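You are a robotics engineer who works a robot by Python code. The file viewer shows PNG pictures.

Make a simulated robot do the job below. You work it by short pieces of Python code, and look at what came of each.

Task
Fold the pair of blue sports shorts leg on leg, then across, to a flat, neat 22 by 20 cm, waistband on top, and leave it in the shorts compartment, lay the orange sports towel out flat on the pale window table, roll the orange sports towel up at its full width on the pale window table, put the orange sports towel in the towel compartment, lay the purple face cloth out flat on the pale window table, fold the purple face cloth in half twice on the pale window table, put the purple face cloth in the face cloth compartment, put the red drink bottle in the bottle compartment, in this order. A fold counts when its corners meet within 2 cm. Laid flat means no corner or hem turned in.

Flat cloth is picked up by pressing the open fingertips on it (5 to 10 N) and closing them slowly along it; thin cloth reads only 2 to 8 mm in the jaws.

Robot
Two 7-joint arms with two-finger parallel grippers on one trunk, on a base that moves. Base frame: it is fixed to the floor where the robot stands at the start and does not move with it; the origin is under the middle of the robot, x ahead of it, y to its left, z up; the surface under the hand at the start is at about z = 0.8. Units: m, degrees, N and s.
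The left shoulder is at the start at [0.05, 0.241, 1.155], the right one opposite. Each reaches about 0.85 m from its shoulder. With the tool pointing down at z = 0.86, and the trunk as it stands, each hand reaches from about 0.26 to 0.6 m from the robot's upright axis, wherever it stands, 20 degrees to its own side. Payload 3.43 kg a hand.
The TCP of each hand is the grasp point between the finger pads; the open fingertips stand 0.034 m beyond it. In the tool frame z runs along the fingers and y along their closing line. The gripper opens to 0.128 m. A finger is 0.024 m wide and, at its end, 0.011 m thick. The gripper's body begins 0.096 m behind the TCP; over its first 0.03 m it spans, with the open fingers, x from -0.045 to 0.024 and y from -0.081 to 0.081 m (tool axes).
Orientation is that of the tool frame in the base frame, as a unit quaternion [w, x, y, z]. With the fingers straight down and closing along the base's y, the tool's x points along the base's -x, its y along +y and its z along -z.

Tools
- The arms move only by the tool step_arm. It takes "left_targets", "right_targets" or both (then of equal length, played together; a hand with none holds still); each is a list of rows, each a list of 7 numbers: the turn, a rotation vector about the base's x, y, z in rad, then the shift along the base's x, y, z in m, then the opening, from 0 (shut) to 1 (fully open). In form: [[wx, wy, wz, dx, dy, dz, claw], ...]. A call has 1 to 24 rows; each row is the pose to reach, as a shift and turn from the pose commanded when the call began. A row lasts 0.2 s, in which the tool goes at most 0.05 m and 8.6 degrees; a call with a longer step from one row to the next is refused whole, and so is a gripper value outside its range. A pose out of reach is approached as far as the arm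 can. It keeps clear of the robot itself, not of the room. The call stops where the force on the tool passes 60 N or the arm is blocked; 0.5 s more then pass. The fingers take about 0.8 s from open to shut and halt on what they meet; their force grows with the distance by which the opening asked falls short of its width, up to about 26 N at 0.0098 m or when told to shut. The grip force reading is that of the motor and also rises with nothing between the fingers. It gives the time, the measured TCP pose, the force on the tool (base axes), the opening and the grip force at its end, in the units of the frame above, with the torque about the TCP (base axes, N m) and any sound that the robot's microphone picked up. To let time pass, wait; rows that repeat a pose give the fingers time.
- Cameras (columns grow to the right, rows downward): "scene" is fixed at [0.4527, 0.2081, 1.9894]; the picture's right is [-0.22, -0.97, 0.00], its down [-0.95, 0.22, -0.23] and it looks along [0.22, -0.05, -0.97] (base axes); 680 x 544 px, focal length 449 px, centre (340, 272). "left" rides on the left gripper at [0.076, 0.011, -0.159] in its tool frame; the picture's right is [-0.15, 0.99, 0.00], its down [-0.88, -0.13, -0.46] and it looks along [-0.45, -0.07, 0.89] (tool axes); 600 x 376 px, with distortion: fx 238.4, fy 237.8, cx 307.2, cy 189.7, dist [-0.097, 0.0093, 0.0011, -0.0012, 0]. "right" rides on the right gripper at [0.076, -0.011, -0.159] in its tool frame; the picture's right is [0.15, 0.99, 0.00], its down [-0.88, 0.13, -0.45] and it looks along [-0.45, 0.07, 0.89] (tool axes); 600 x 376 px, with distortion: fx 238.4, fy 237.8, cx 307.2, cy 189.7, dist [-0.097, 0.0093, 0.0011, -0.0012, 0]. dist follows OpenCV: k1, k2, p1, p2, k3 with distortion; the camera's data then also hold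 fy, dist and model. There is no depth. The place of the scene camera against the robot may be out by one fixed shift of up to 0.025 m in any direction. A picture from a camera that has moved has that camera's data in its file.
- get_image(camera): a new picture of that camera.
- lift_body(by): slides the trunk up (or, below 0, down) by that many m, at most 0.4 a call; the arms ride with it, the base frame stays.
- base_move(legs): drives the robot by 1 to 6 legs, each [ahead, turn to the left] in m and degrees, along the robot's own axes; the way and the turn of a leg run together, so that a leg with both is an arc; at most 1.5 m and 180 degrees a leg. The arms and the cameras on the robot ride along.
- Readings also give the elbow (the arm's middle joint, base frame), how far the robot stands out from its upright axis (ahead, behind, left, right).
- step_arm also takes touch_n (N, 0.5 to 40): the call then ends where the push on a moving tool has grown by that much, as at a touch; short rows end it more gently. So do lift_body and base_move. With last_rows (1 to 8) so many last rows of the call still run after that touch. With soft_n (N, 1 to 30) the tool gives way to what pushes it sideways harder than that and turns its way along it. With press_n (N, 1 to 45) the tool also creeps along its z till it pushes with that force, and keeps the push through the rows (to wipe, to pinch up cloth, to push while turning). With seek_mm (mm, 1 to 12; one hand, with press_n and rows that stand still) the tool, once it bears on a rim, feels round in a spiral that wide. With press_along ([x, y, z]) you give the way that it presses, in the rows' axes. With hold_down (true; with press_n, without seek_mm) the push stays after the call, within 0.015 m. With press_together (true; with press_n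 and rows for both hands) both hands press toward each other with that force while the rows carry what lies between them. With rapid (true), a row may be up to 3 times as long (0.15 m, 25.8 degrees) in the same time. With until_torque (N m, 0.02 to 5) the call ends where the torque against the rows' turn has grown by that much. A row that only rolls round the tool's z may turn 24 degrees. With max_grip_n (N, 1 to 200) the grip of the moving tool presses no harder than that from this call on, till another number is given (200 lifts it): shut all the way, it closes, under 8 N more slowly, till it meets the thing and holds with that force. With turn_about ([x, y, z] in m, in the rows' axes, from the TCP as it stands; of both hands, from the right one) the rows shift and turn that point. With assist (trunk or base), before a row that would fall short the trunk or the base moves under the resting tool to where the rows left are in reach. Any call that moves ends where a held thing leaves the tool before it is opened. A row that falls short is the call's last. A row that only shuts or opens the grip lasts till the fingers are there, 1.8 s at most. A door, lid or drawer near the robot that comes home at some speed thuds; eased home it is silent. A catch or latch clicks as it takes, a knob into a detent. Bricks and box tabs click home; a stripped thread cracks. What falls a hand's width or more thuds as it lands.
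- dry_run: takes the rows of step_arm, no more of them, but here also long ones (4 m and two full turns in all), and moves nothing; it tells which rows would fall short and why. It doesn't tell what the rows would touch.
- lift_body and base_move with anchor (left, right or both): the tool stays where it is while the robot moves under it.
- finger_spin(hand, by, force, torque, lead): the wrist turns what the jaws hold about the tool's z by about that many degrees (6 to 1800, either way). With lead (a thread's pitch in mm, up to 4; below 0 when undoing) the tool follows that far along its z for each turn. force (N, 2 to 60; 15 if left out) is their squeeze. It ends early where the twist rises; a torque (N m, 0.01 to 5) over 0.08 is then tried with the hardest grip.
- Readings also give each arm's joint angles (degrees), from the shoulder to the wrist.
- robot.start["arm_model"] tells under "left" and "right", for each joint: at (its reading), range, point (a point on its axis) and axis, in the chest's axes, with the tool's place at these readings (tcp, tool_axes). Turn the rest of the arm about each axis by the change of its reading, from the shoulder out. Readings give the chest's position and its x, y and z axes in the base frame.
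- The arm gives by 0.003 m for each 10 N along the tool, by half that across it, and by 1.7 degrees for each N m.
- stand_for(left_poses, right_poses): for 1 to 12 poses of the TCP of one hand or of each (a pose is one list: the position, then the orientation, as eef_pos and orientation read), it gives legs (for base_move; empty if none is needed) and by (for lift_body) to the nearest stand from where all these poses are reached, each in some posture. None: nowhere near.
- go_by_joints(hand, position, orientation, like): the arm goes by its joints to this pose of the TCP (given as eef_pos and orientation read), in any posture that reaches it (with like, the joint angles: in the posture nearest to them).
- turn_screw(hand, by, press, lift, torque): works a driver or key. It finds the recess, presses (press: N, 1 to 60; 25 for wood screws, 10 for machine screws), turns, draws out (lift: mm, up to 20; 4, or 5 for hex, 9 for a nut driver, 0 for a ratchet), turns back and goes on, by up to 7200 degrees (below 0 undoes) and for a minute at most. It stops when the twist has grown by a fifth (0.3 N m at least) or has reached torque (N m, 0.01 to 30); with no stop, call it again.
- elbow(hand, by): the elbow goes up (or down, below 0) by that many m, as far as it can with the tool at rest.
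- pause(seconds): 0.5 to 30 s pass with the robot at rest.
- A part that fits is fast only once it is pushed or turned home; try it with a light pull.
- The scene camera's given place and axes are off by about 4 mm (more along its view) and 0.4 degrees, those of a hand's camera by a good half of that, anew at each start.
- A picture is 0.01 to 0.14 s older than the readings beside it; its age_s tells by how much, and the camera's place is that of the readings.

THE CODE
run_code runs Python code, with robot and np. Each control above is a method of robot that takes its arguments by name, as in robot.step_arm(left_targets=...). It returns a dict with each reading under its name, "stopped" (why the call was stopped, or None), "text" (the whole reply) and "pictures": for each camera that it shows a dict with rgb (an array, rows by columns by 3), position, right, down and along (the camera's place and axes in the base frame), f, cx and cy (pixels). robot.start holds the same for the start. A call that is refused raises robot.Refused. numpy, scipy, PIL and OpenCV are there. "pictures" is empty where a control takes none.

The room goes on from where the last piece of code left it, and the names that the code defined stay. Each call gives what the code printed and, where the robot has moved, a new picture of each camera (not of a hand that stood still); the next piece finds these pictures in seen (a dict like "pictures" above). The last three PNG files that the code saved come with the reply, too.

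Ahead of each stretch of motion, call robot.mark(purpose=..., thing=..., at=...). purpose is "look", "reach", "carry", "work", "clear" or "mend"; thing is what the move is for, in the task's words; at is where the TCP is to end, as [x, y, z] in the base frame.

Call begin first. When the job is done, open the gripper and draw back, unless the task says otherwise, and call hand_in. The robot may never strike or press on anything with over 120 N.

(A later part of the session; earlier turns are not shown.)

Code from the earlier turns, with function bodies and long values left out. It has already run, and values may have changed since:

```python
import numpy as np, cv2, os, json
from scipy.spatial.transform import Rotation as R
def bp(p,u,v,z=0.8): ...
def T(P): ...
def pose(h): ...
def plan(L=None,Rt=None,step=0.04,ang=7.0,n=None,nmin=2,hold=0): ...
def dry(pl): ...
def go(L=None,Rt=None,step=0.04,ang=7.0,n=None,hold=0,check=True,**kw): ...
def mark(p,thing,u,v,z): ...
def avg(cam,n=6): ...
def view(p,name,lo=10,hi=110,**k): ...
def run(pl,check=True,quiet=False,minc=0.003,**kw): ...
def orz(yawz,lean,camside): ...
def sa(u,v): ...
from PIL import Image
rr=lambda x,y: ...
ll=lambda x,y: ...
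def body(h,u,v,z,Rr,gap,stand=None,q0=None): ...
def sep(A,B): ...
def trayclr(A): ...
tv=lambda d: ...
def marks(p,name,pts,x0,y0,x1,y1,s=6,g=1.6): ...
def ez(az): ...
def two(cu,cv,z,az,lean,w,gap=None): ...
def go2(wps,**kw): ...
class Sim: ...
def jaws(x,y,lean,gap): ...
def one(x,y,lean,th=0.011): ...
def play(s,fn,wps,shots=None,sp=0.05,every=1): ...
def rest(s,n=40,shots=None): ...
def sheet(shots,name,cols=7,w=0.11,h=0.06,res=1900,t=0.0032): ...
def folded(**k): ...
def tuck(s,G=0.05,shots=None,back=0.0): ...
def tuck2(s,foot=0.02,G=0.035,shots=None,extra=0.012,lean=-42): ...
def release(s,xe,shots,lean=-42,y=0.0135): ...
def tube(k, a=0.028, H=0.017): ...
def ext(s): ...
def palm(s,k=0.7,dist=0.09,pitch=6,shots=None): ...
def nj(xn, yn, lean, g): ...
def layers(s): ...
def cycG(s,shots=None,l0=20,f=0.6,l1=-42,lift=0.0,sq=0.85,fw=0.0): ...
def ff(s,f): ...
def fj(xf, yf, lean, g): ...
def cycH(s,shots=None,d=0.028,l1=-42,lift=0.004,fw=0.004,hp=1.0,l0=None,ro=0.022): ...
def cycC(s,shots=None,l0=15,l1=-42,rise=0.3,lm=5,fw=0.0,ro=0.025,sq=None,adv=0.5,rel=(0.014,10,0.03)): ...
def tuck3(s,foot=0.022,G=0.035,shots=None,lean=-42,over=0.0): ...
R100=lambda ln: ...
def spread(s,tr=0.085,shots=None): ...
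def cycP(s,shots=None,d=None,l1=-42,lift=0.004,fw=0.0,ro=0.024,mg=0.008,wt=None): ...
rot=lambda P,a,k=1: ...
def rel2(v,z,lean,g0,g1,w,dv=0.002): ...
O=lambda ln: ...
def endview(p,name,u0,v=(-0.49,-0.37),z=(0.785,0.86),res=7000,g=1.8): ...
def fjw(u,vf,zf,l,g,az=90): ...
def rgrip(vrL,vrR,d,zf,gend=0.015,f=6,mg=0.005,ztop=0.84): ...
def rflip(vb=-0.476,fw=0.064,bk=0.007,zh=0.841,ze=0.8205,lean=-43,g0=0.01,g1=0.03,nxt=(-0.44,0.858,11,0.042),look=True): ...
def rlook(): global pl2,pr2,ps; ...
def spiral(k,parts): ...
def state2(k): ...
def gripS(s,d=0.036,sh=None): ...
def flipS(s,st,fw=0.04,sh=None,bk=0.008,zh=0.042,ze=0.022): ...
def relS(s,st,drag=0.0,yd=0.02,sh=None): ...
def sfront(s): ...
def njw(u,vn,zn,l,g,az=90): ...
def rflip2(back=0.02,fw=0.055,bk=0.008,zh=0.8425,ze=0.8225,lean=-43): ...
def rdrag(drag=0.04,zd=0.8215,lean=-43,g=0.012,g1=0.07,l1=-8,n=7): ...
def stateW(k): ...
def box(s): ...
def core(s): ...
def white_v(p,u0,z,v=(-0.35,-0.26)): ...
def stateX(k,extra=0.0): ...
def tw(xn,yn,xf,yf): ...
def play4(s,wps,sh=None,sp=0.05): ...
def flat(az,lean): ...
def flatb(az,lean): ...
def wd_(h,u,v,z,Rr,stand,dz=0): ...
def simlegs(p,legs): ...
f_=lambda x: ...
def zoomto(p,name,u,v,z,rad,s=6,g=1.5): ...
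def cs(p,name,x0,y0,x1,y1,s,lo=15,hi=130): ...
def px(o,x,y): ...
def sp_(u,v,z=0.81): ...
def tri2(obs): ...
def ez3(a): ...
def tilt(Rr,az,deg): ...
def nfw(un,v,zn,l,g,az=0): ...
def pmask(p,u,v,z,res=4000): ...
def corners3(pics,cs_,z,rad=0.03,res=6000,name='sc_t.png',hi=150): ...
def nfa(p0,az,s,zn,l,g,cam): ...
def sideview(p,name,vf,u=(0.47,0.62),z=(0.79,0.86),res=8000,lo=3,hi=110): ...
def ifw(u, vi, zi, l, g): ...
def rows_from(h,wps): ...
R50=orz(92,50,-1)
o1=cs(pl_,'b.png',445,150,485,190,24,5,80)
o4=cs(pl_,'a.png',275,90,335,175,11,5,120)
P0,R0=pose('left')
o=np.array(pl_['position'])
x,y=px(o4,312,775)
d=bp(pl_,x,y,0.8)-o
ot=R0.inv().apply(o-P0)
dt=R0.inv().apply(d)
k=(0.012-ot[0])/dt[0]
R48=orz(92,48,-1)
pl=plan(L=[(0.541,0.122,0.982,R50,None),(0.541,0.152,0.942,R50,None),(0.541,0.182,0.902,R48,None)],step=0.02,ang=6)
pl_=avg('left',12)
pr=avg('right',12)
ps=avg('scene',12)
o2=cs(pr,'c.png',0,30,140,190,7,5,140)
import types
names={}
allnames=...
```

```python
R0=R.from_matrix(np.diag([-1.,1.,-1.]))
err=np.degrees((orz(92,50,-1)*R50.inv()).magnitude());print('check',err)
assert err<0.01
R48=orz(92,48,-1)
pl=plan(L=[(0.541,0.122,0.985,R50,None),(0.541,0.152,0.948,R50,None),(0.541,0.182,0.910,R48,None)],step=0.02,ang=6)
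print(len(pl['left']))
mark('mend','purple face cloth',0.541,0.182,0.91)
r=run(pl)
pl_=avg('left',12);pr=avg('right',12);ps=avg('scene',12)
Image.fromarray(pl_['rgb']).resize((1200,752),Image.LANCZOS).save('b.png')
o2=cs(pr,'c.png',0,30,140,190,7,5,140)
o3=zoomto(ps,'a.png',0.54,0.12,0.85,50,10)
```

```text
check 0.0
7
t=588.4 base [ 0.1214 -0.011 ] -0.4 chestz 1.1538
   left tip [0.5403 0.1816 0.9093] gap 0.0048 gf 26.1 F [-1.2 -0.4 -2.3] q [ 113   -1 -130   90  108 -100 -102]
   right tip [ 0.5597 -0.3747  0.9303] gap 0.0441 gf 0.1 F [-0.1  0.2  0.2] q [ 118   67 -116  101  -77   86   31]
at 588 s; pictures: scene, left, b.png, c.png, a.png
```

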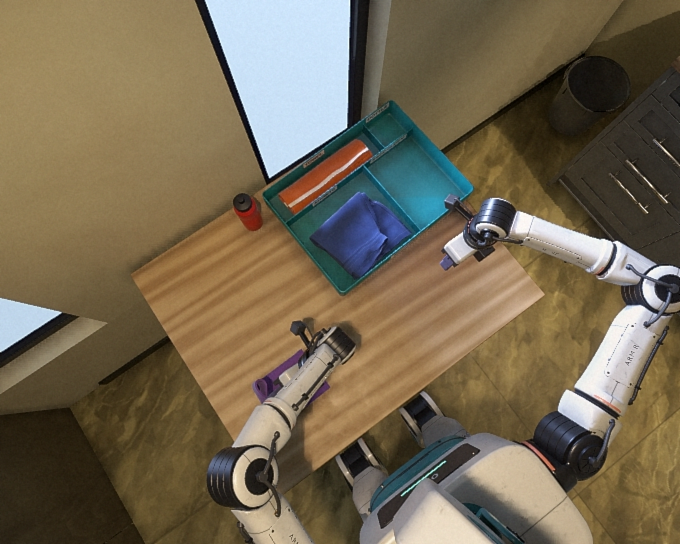

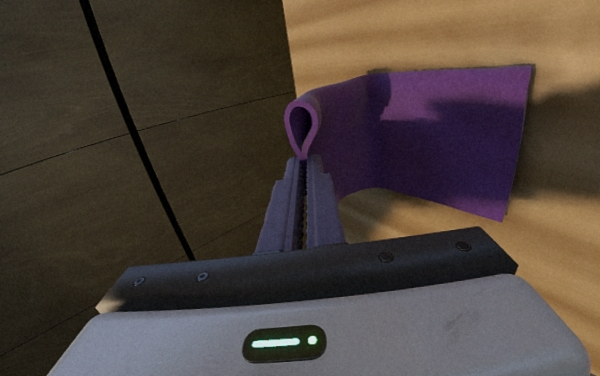

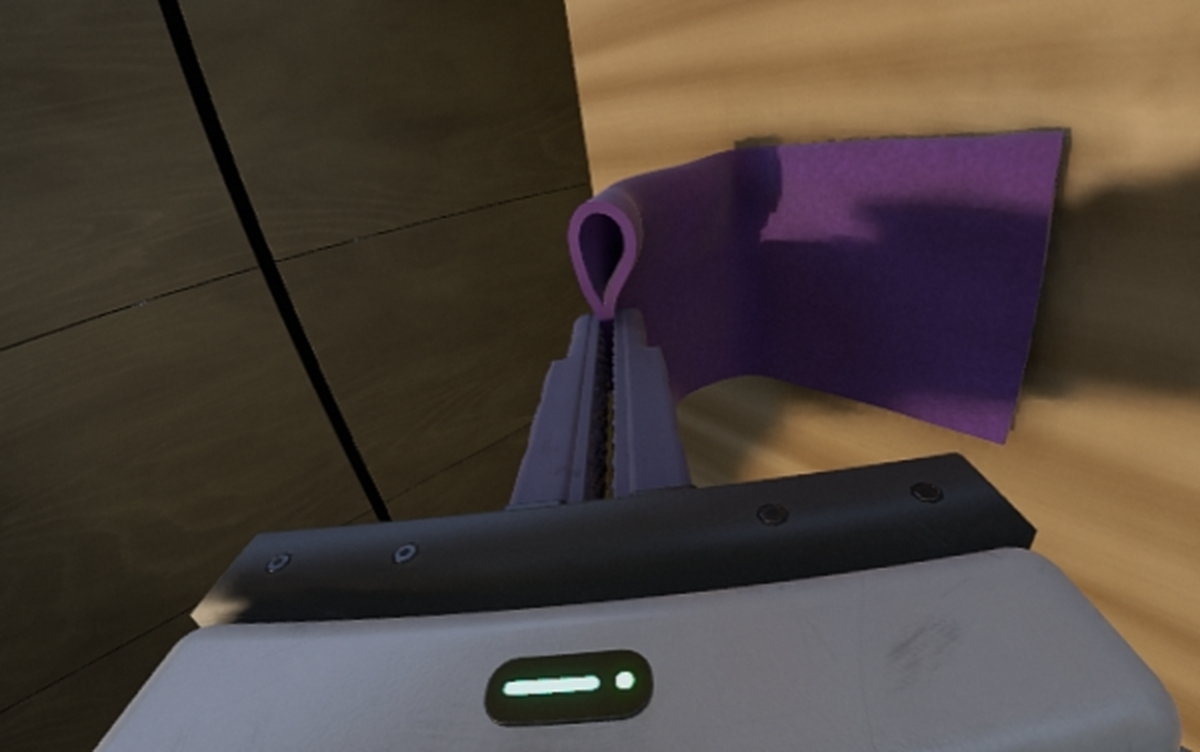

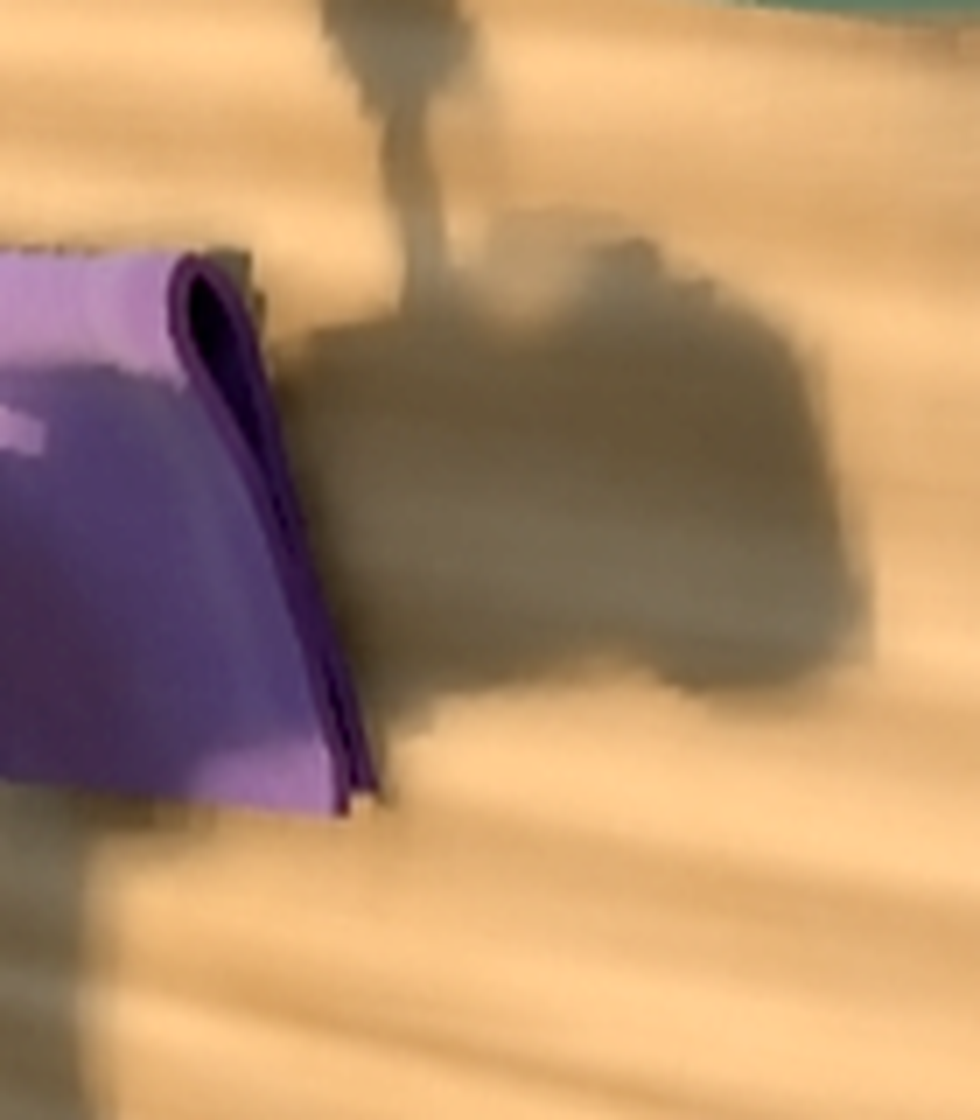

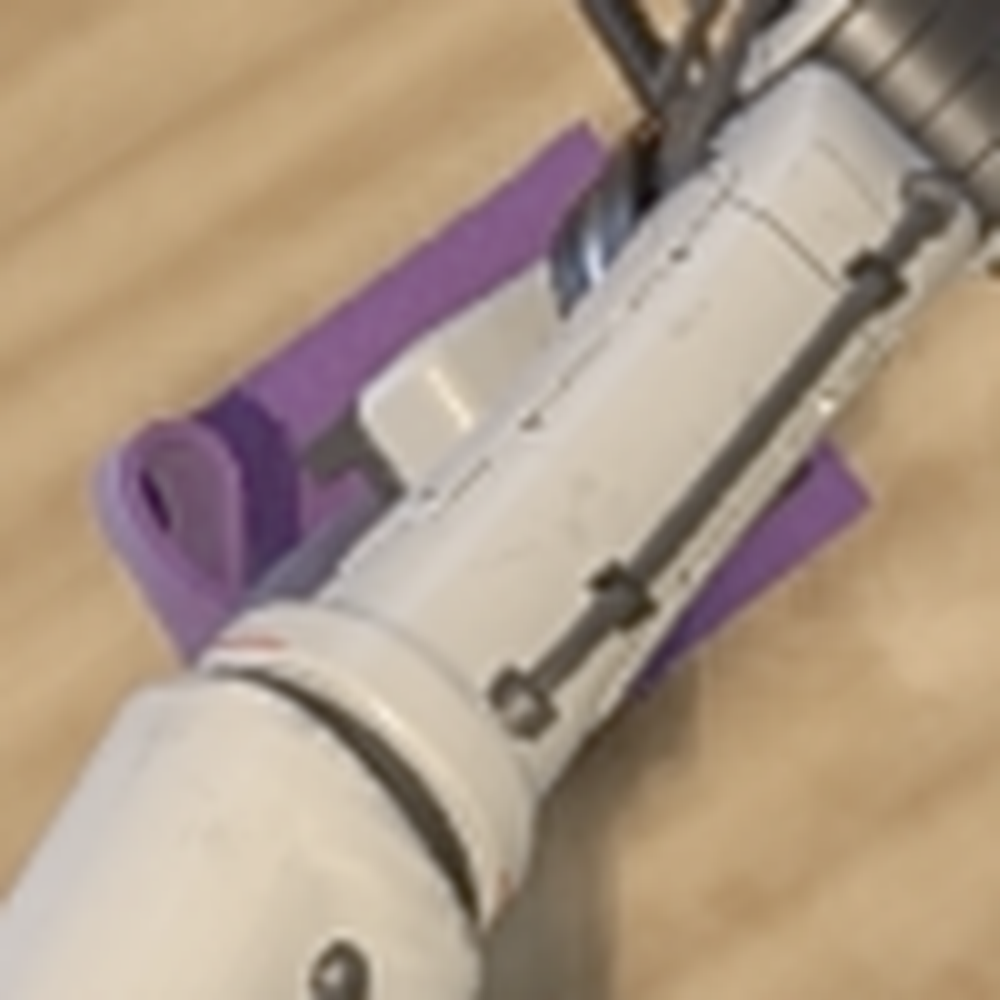

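```python
pr=avg('right',24);pl_=avg('left',24)
o2=cs(pr,'c.png',32,122,68,155,26,5,170)
o1=cs(pl_,'b.png',485,195,520,230,26,5,150)
view(pl_,'a.png',5,150,u=(0.46,0.64),v=(0.02,0.22),z=0.812,res=5000)
```

```text
at 588 s; pictures: c.png, b.png, a.png
```

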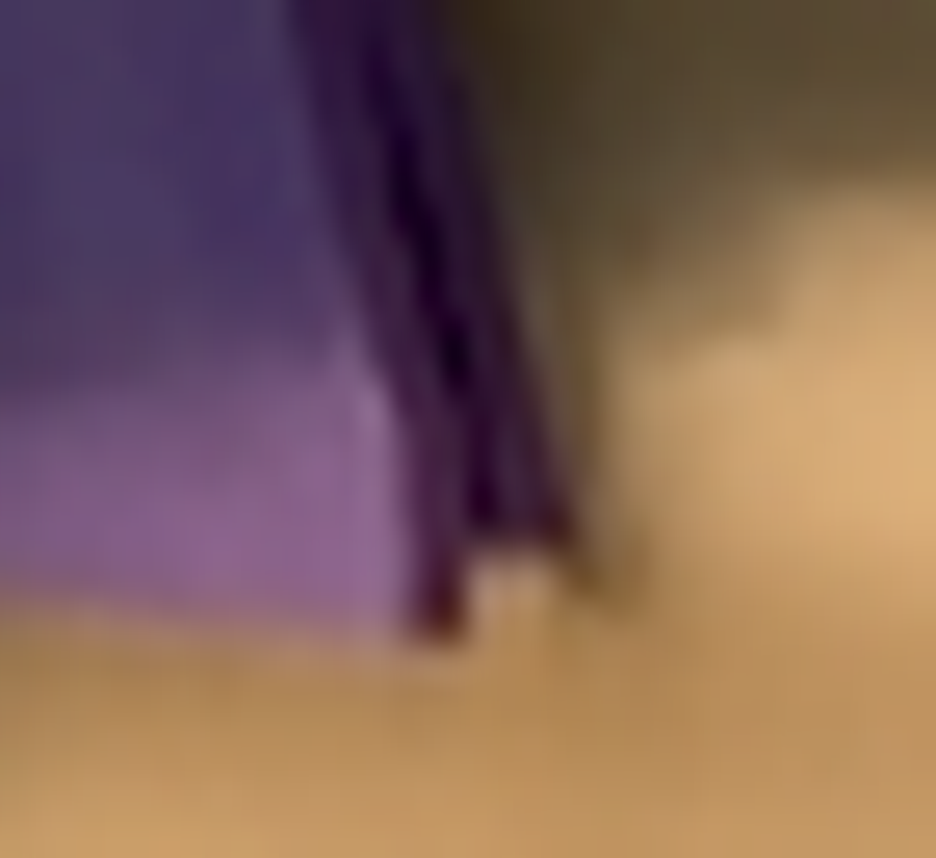

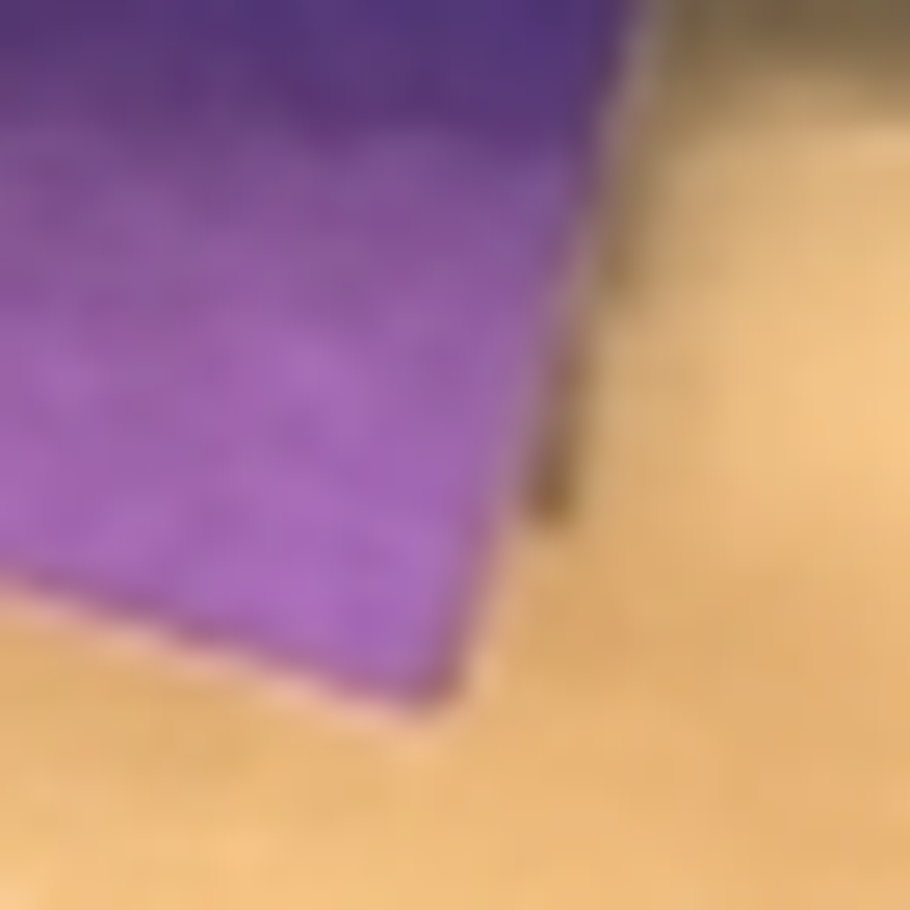

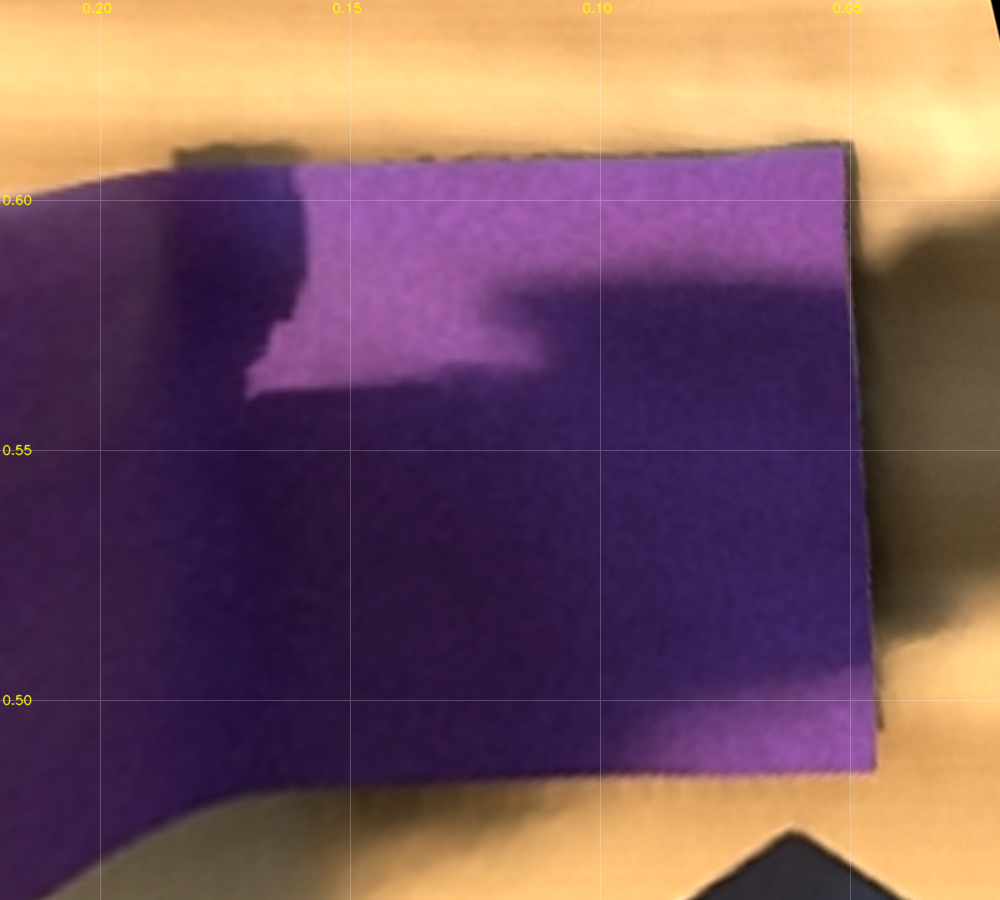

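```python
print('L2 top',tri2([(pr,px(o2,410,645)),(pl_,px(o1,440,715))]))
for z in (0.8005,0.802): print('L1 bottom',z,T(bp(pr,*px(o2,575,548),z)).round(4))
for l in (42,45,47):
    Rr=orz(92,l,-1)
    print(l,dry(plan(L=[(0.541,0.15,0.905,R48,None),(0.541,0.11,0.88,Rr,None),(0.541,0.08,0.845,Rr,None),(0.541,0.066,0.826,Rr,None)],step=0.02))[:150])
```

```text
L2 top (array([0.4872, 0.0449, 0.8147]), [0.0002, 0.0002])
L1 bottom 0.8005 [0.4887 0.0476 0.8005]
L1 bottom 0.802 [0.4894 0.0457 0.802 ]
42 every row is in reach
45 every row is in reach
47 every row is in reach
at 588 s; pictures: scene
```

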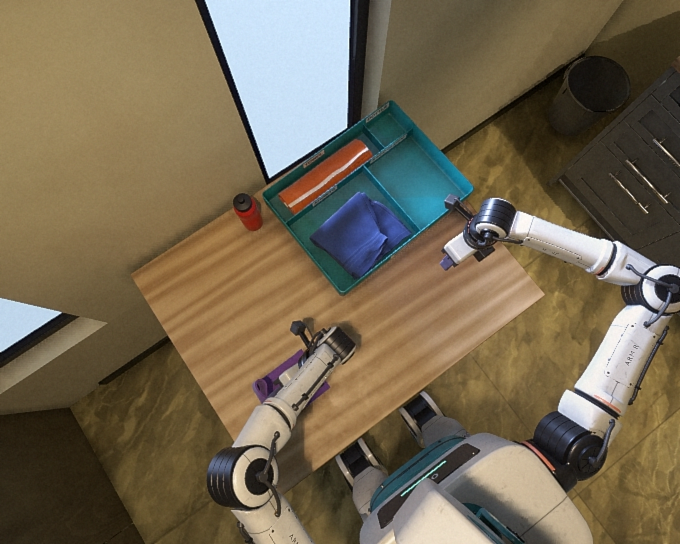

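```python
R47=orz(92.5,47,-1)
mark('work','purple face cloth',0.5485,0.069,0.828)
r=go(L=[(0.542,0.152,0.903,R48,None),(0.5445,0.12,0.890,R47,None),(0.5465,0.094,0.868,R47,None),(0.548,0.076,0.842,R47,None),(0.5485,0.069,0.828,R47,None)],step=0.018)
pl_=avg('left',16);pr=avg('right',16);ps=avg('scene',12)
cs(pl_,'b.png',200,50,450,260,5,5,150)
o2=cs(pr,'c.png',0,50,90,170,9,5,140)
o3=zoomto(ps,'a.png',0.54,0.10,0.82,45,11)
```

```text
t=591.2 base [ 0.1214 -0.011 ] -0.4 chestz 1.1534
   left tip [0.5481 0.0695 0.828 ] gap 0.0048 gf 25.9 F [-1.   0.3 -2.2] q [  92  -18 -125   60  100 -106 -104]
   right tip [ 0.5598 -0.3746  0.9304] gap 0.0441 gf 0.1 F [-0.2  0.3  0.3] q [ 118   67 -116  101  -77   86   31]
at 591 s; pictures: scene, left, b.png, c.png, a.png
```

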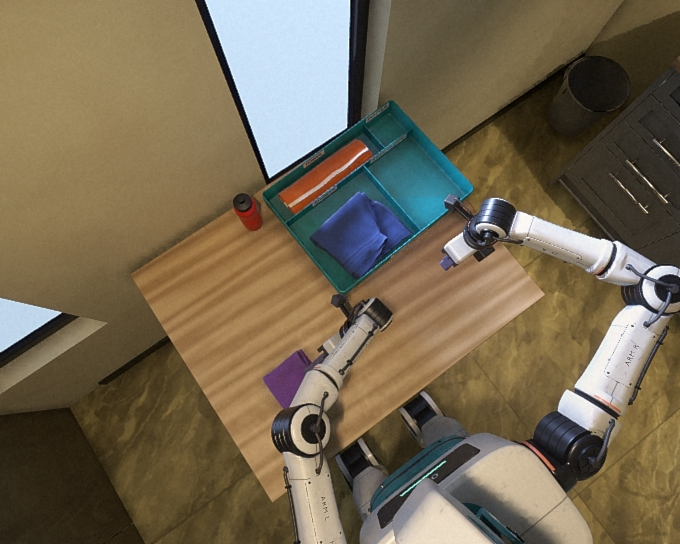

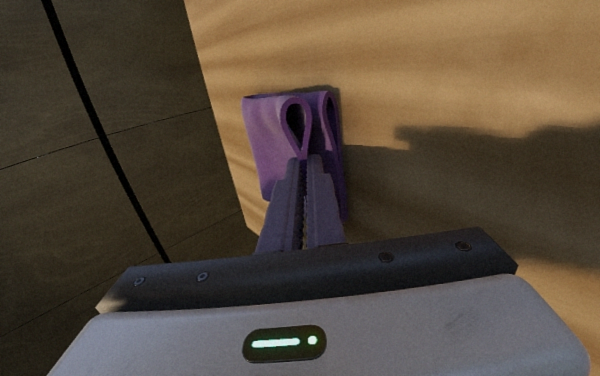

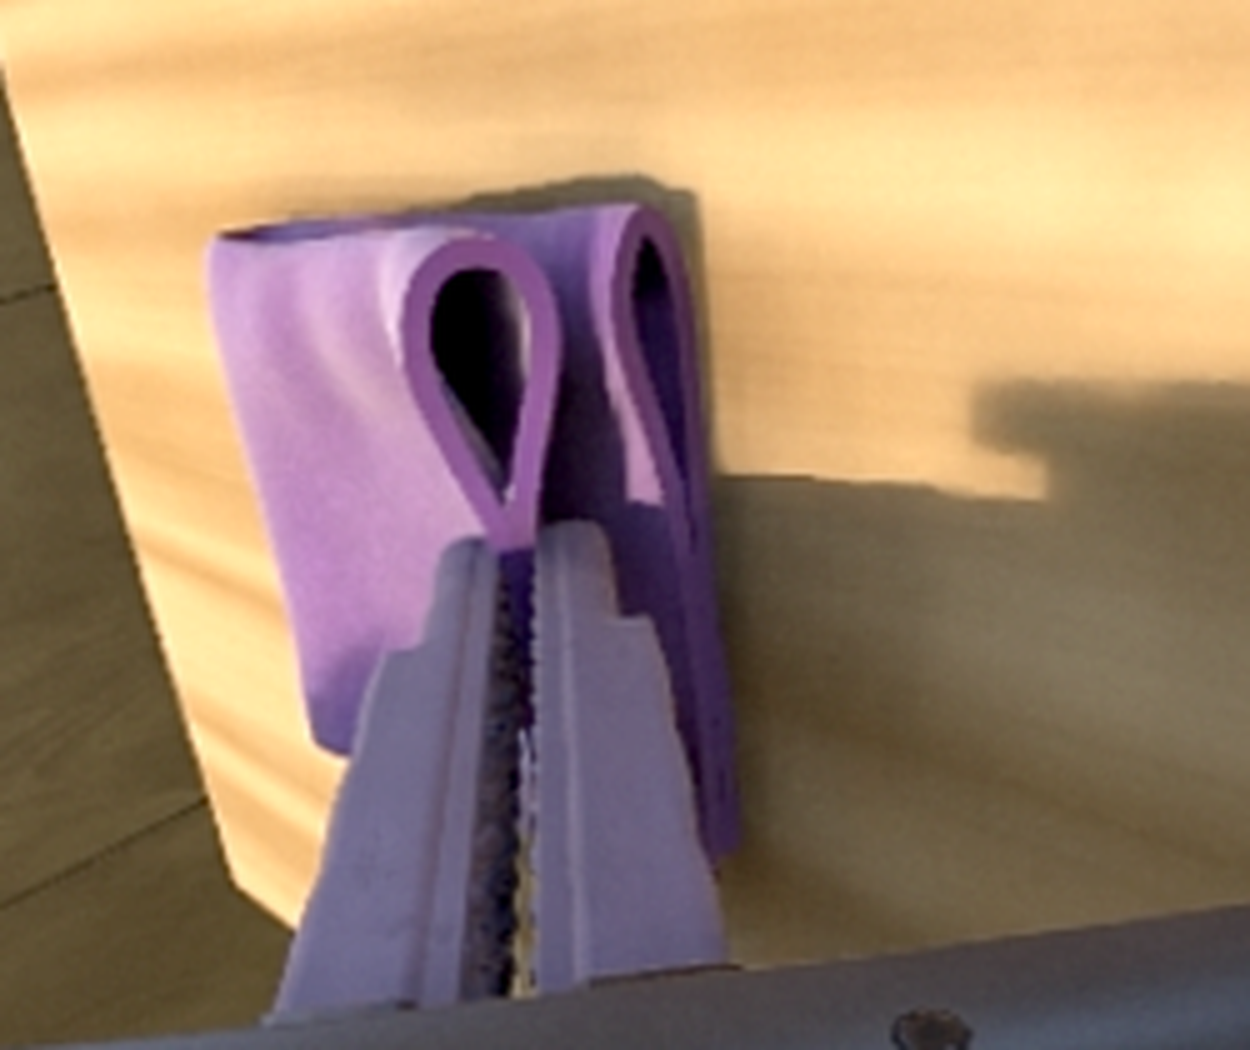

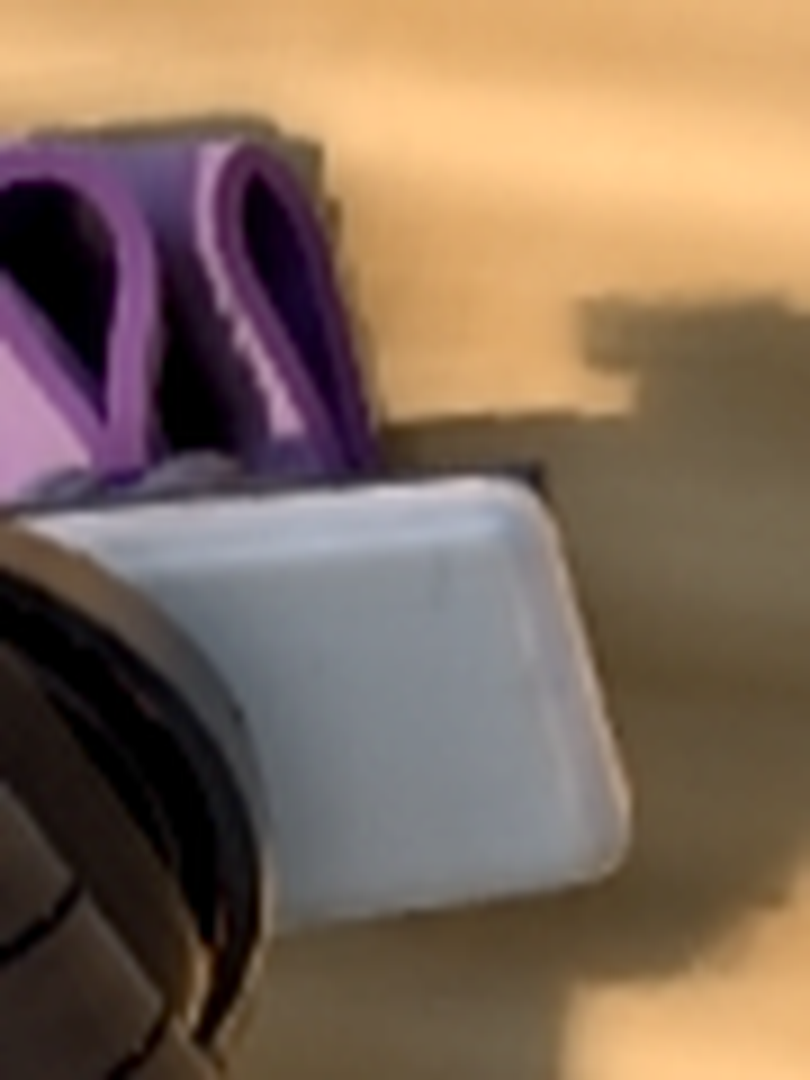

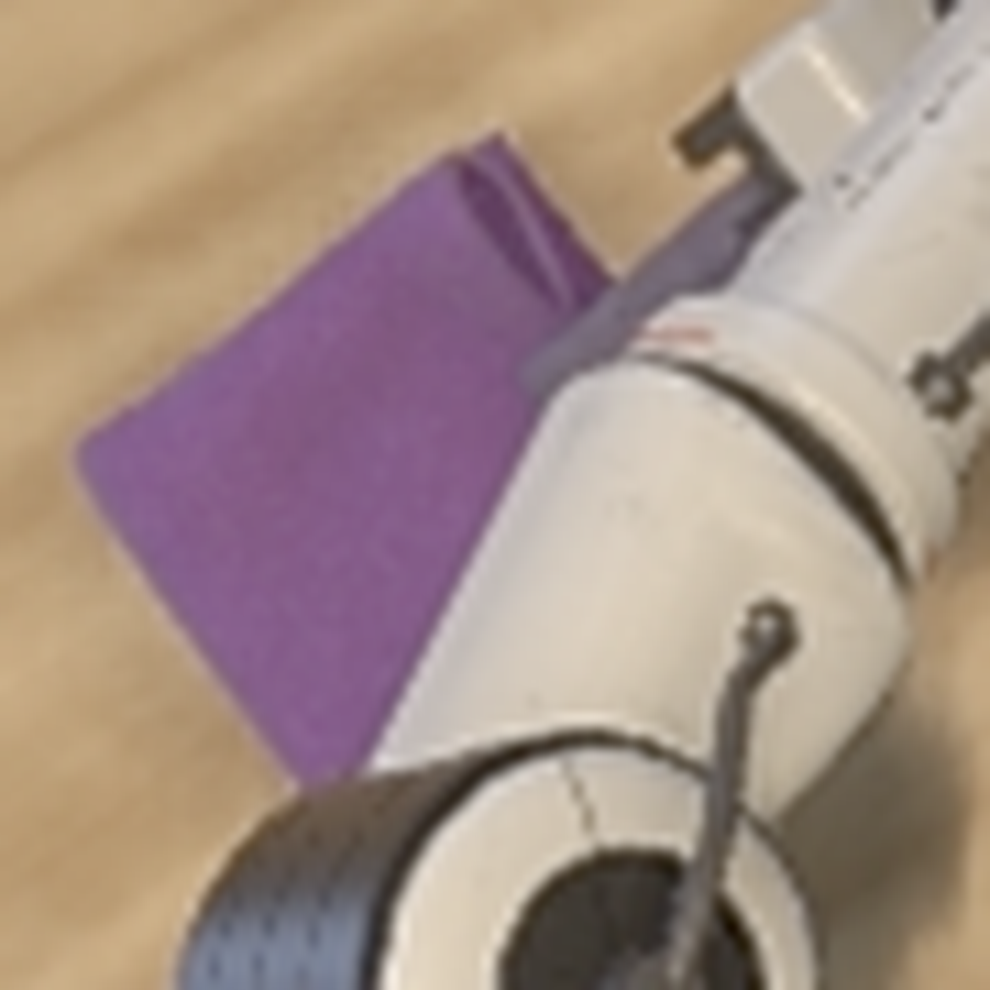

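```python
o1=(200,50,5)
print('lower tube hole top',tri2([(pl_,px(o1,645,238)),(pr,px(o2,255,172))]))
print('upper tube hole top',tri2([(pl_,px(o1,475,268)),(pr,px(o2,35,183))]))
print('upper V',tri2([(pl_,px(o1,508,505)),(pr,px(o2,103,430))]))
for z in (0.8005,): print('L1 corner',T(bp(pl_,*px(o1,742,850),z)).round(4),'L1 mid',T(bp(pl_,*px(o1,715,540),z)).round(4))
view(ps,'a.png',10,200,u=(0.46,0.64),v=(0.02,0.22),z=0.825,res=5000)
cs(pl_,'b.png',290,150,360,235,12,5,80)
```

```text
lower tube hole top (array([0.6043, 0.0588, 0.8042]), [0.0003, 0.0003])
upper tube hole top (array([0.6036, 0.0719, 0.8293]), [0.0002, 0.0002])
upper V (array([0.5653, 0.0701, 0.8308]), [0.0001, 0.0001])
L1 corner [0.4858 0.0484 0.8005] L1 mid [0.5522 0.0513 0.8005]
at 591 s; pictures: a.png, b.png
```

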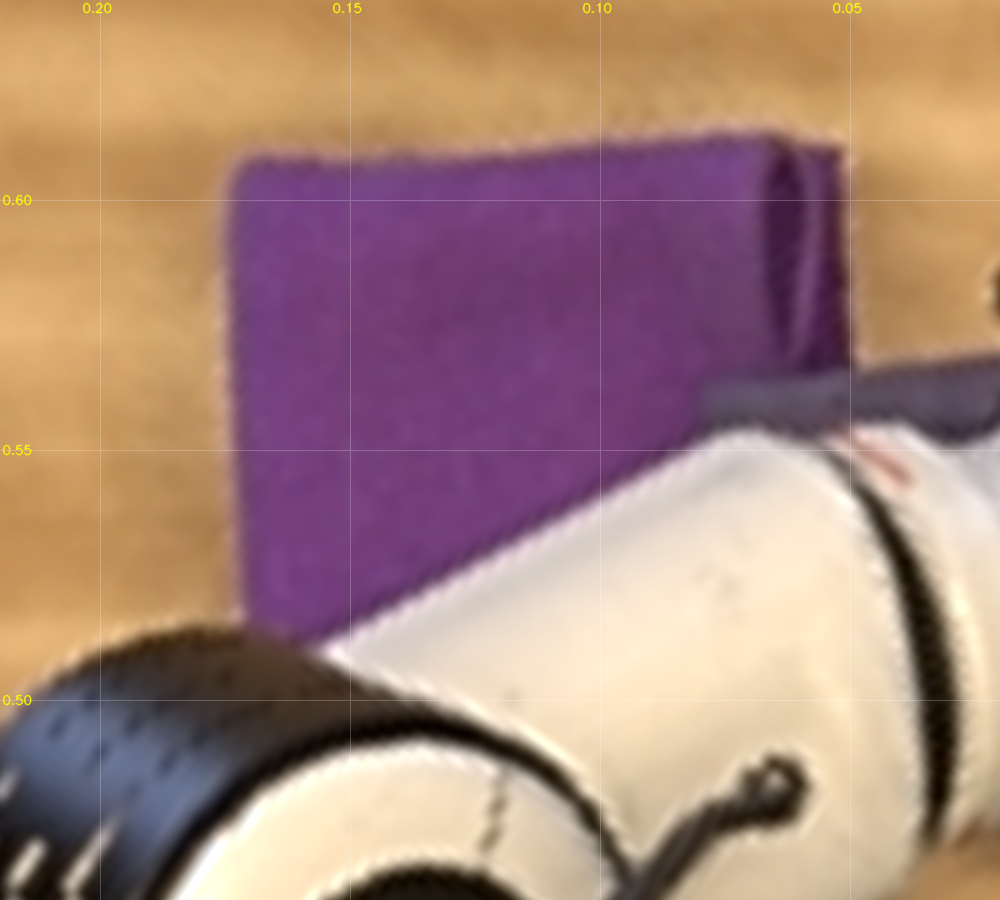

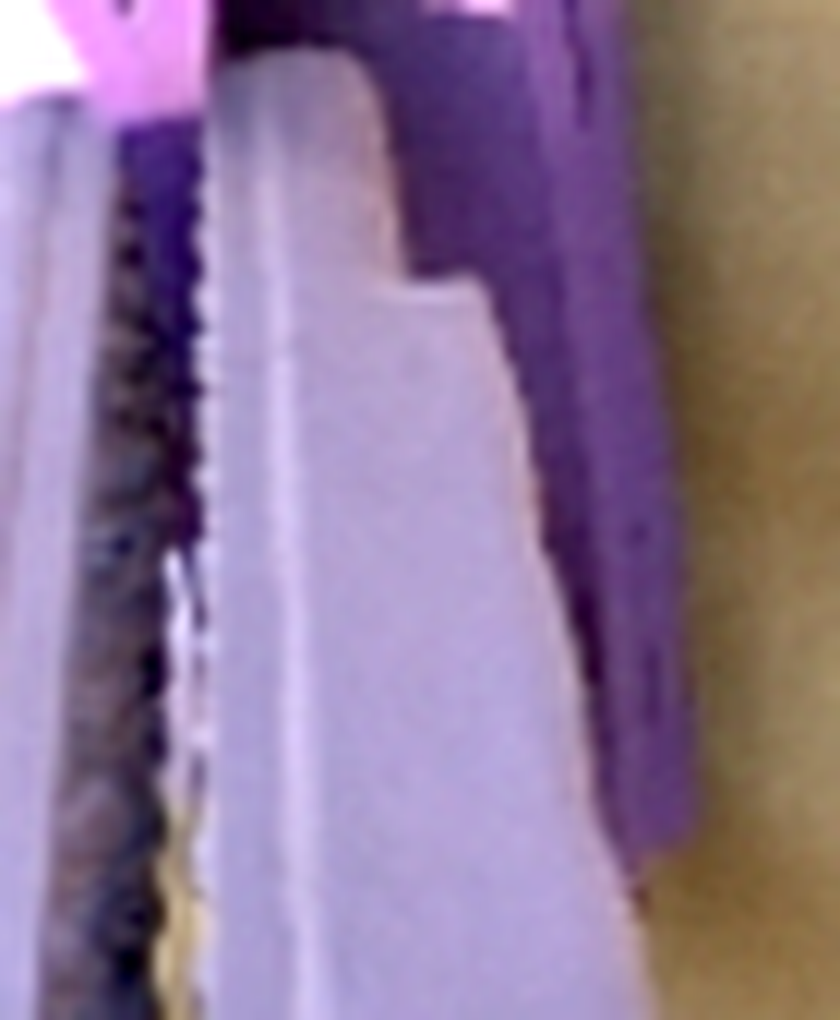

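```python
p0=(0.5487,0.0609);AZ=92.5
w1=nfa(p0,AZ,0,0.8238,45,0.0048,-1)
pl=plan(L=[w1[:4]+(None,)],step=0.004);print(len(pl['left']))
r=run(pl)
if r is not None:
    mark('clear','purple face cloth',0.550,0.035,0.85)
    wps=[nfa(p0,AZ,0,0.8238,45,0.014,-1),nfa(p0,AZ,0,0.8238,44.5,0.022,-1),nfa(p0,AZ,0,0.8238,44,0.028,-1),
         nfa(p0,AZ,-0.008,0.8238,42,0.028,-1),nfa(p0,AZ,-0.018,0.824,39,0.028,-1),nfa(p0,AZ,-0.030,0.826,35,0.028,-1),nfa(p0,AZ,-0.040,0.834,30,0.028,-1)]
    r=run(rows_from('left',wps))
pl_=avg('left',16);pr=avg('right',16);ps=avg('scene',12)
cs(pl_,'b.png',170,50,420,260,5,5,150)
o2=cs(pr,'c.png',0,50,90,170,9,5,140)
o3=zoomto(ps,'a.png',0.54,0.10,0.82,45,11)
```

```text
2
t=591.9 base [ 0.1214 -0.011 ] -0.4 chestz 1.1534
   left tip [0.5493 0.0626 0.8262] gap 0.0048 gf 26.0 F [-1.4  0.9 -3.1] q [  92  -18 -124   61  100 -105 -104]
   right tip [ 0.5599 -0.3746  0.9303] gap 0.0441 gf 0.0 F [-0.1  0.3  0.3] q [ 118   67 -116  101  -77   86   31]
t=593.8 base [ 0.1214 -0.011 ] -0.4 chestz 1.1534
   left tip [0.5496 0.0326 0.8404] gap 0.0279 gf 0.0 F [-1.3  2.6 -1.4] q [  97   -9 -115   72  100  -97 -100]
   right tip [ 0.5599 -0.3747  0.9303] gap 0.0441 gf 0.1 F [-0.2  0.3  0.3] q [ 118   67 -116  101  -77   86   31]
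at 594 s; pictures: scene, left, b.png, c.png, a.png
```

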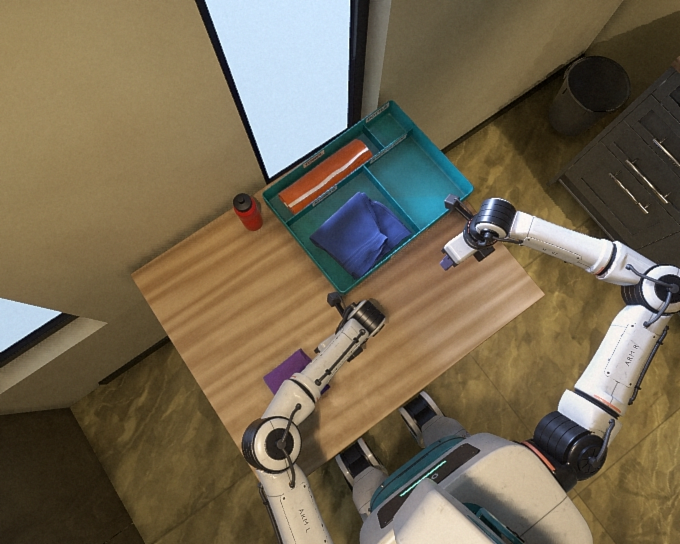

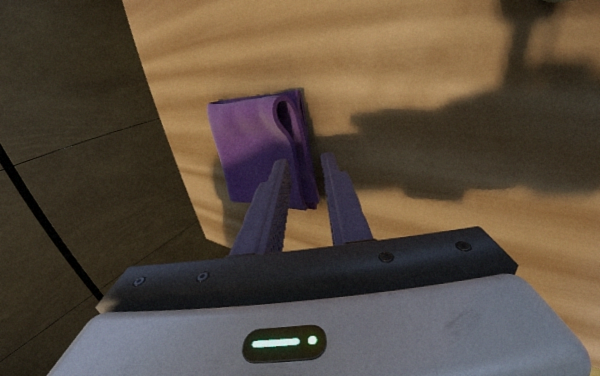

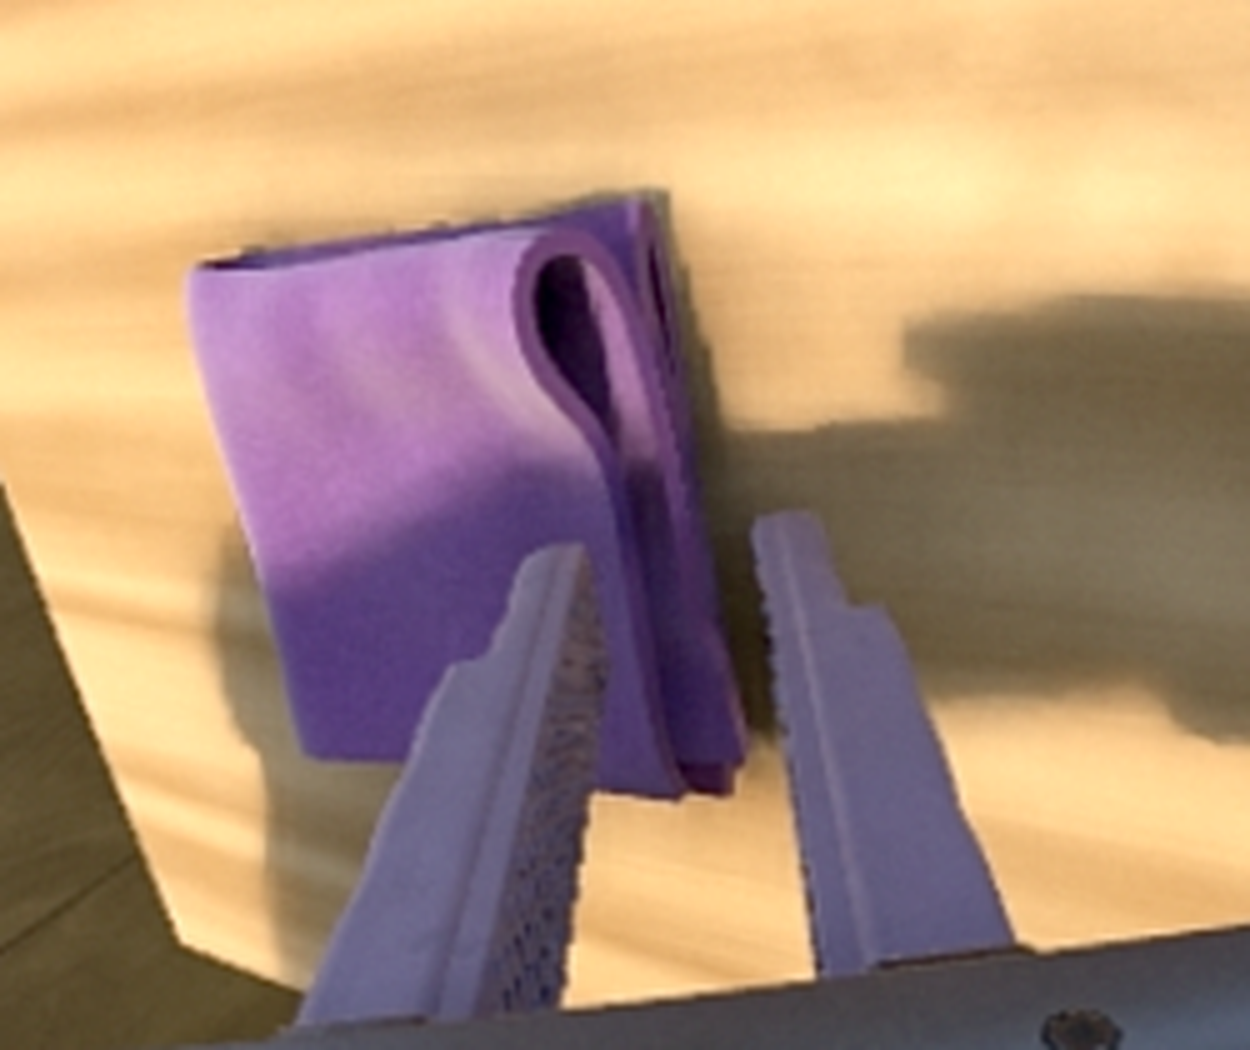

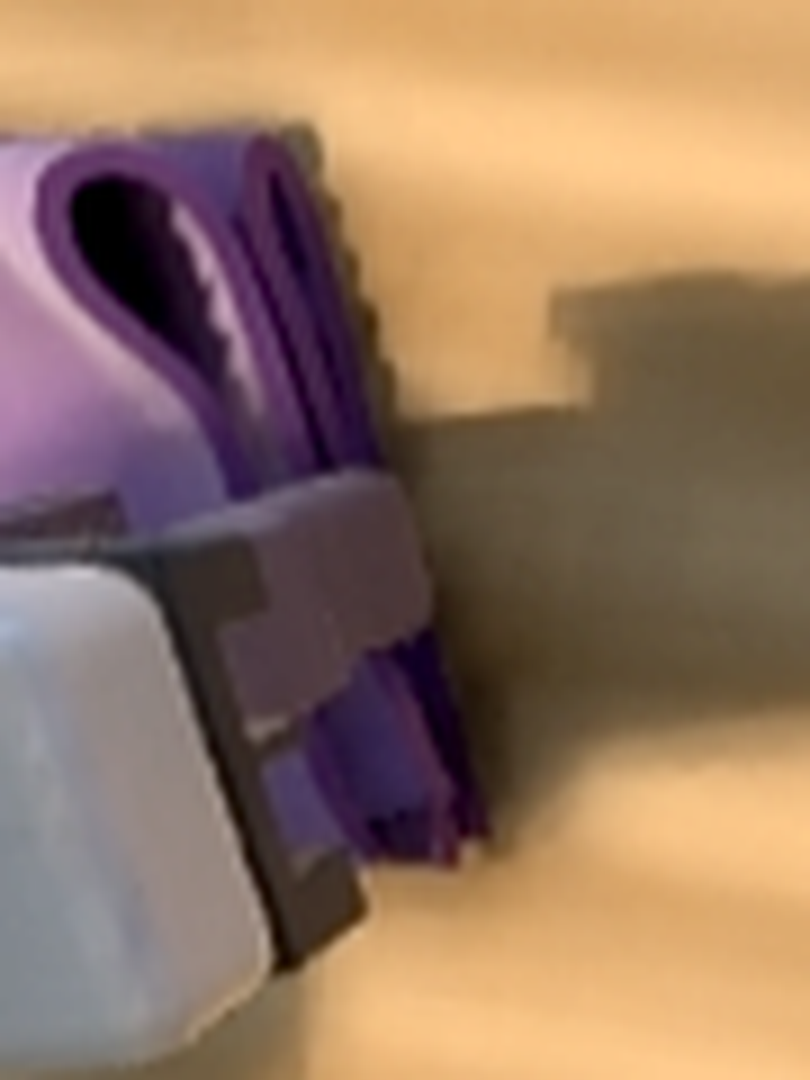

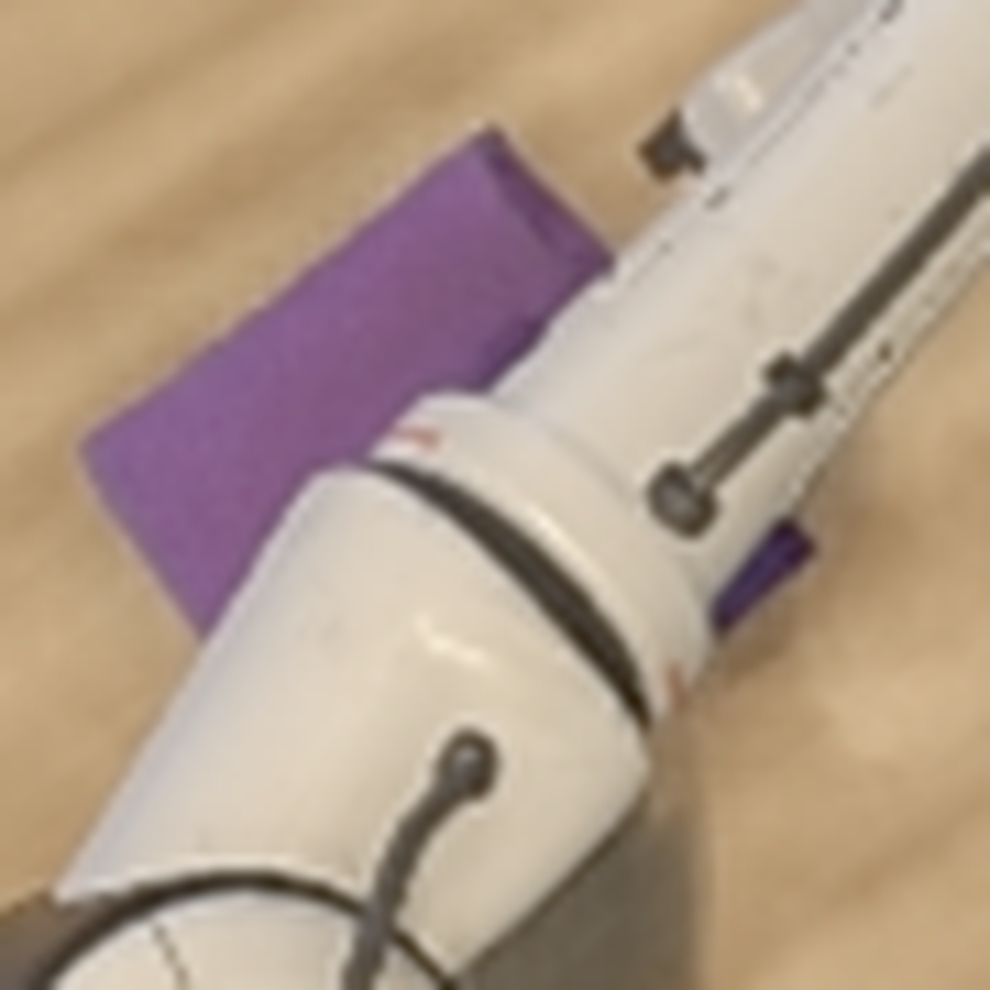

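```python
pl_=avg('left',40);pr=avg('right',40)
o1=cs(pl_,'b.png',290,182,328,218,26,5,90)
o2=cs(pr,'c.png',26,122,62,155,26,3,80)
plA,prA=pl_,pr
```

```text
at 594 s; pictures: b.png, c.png
```

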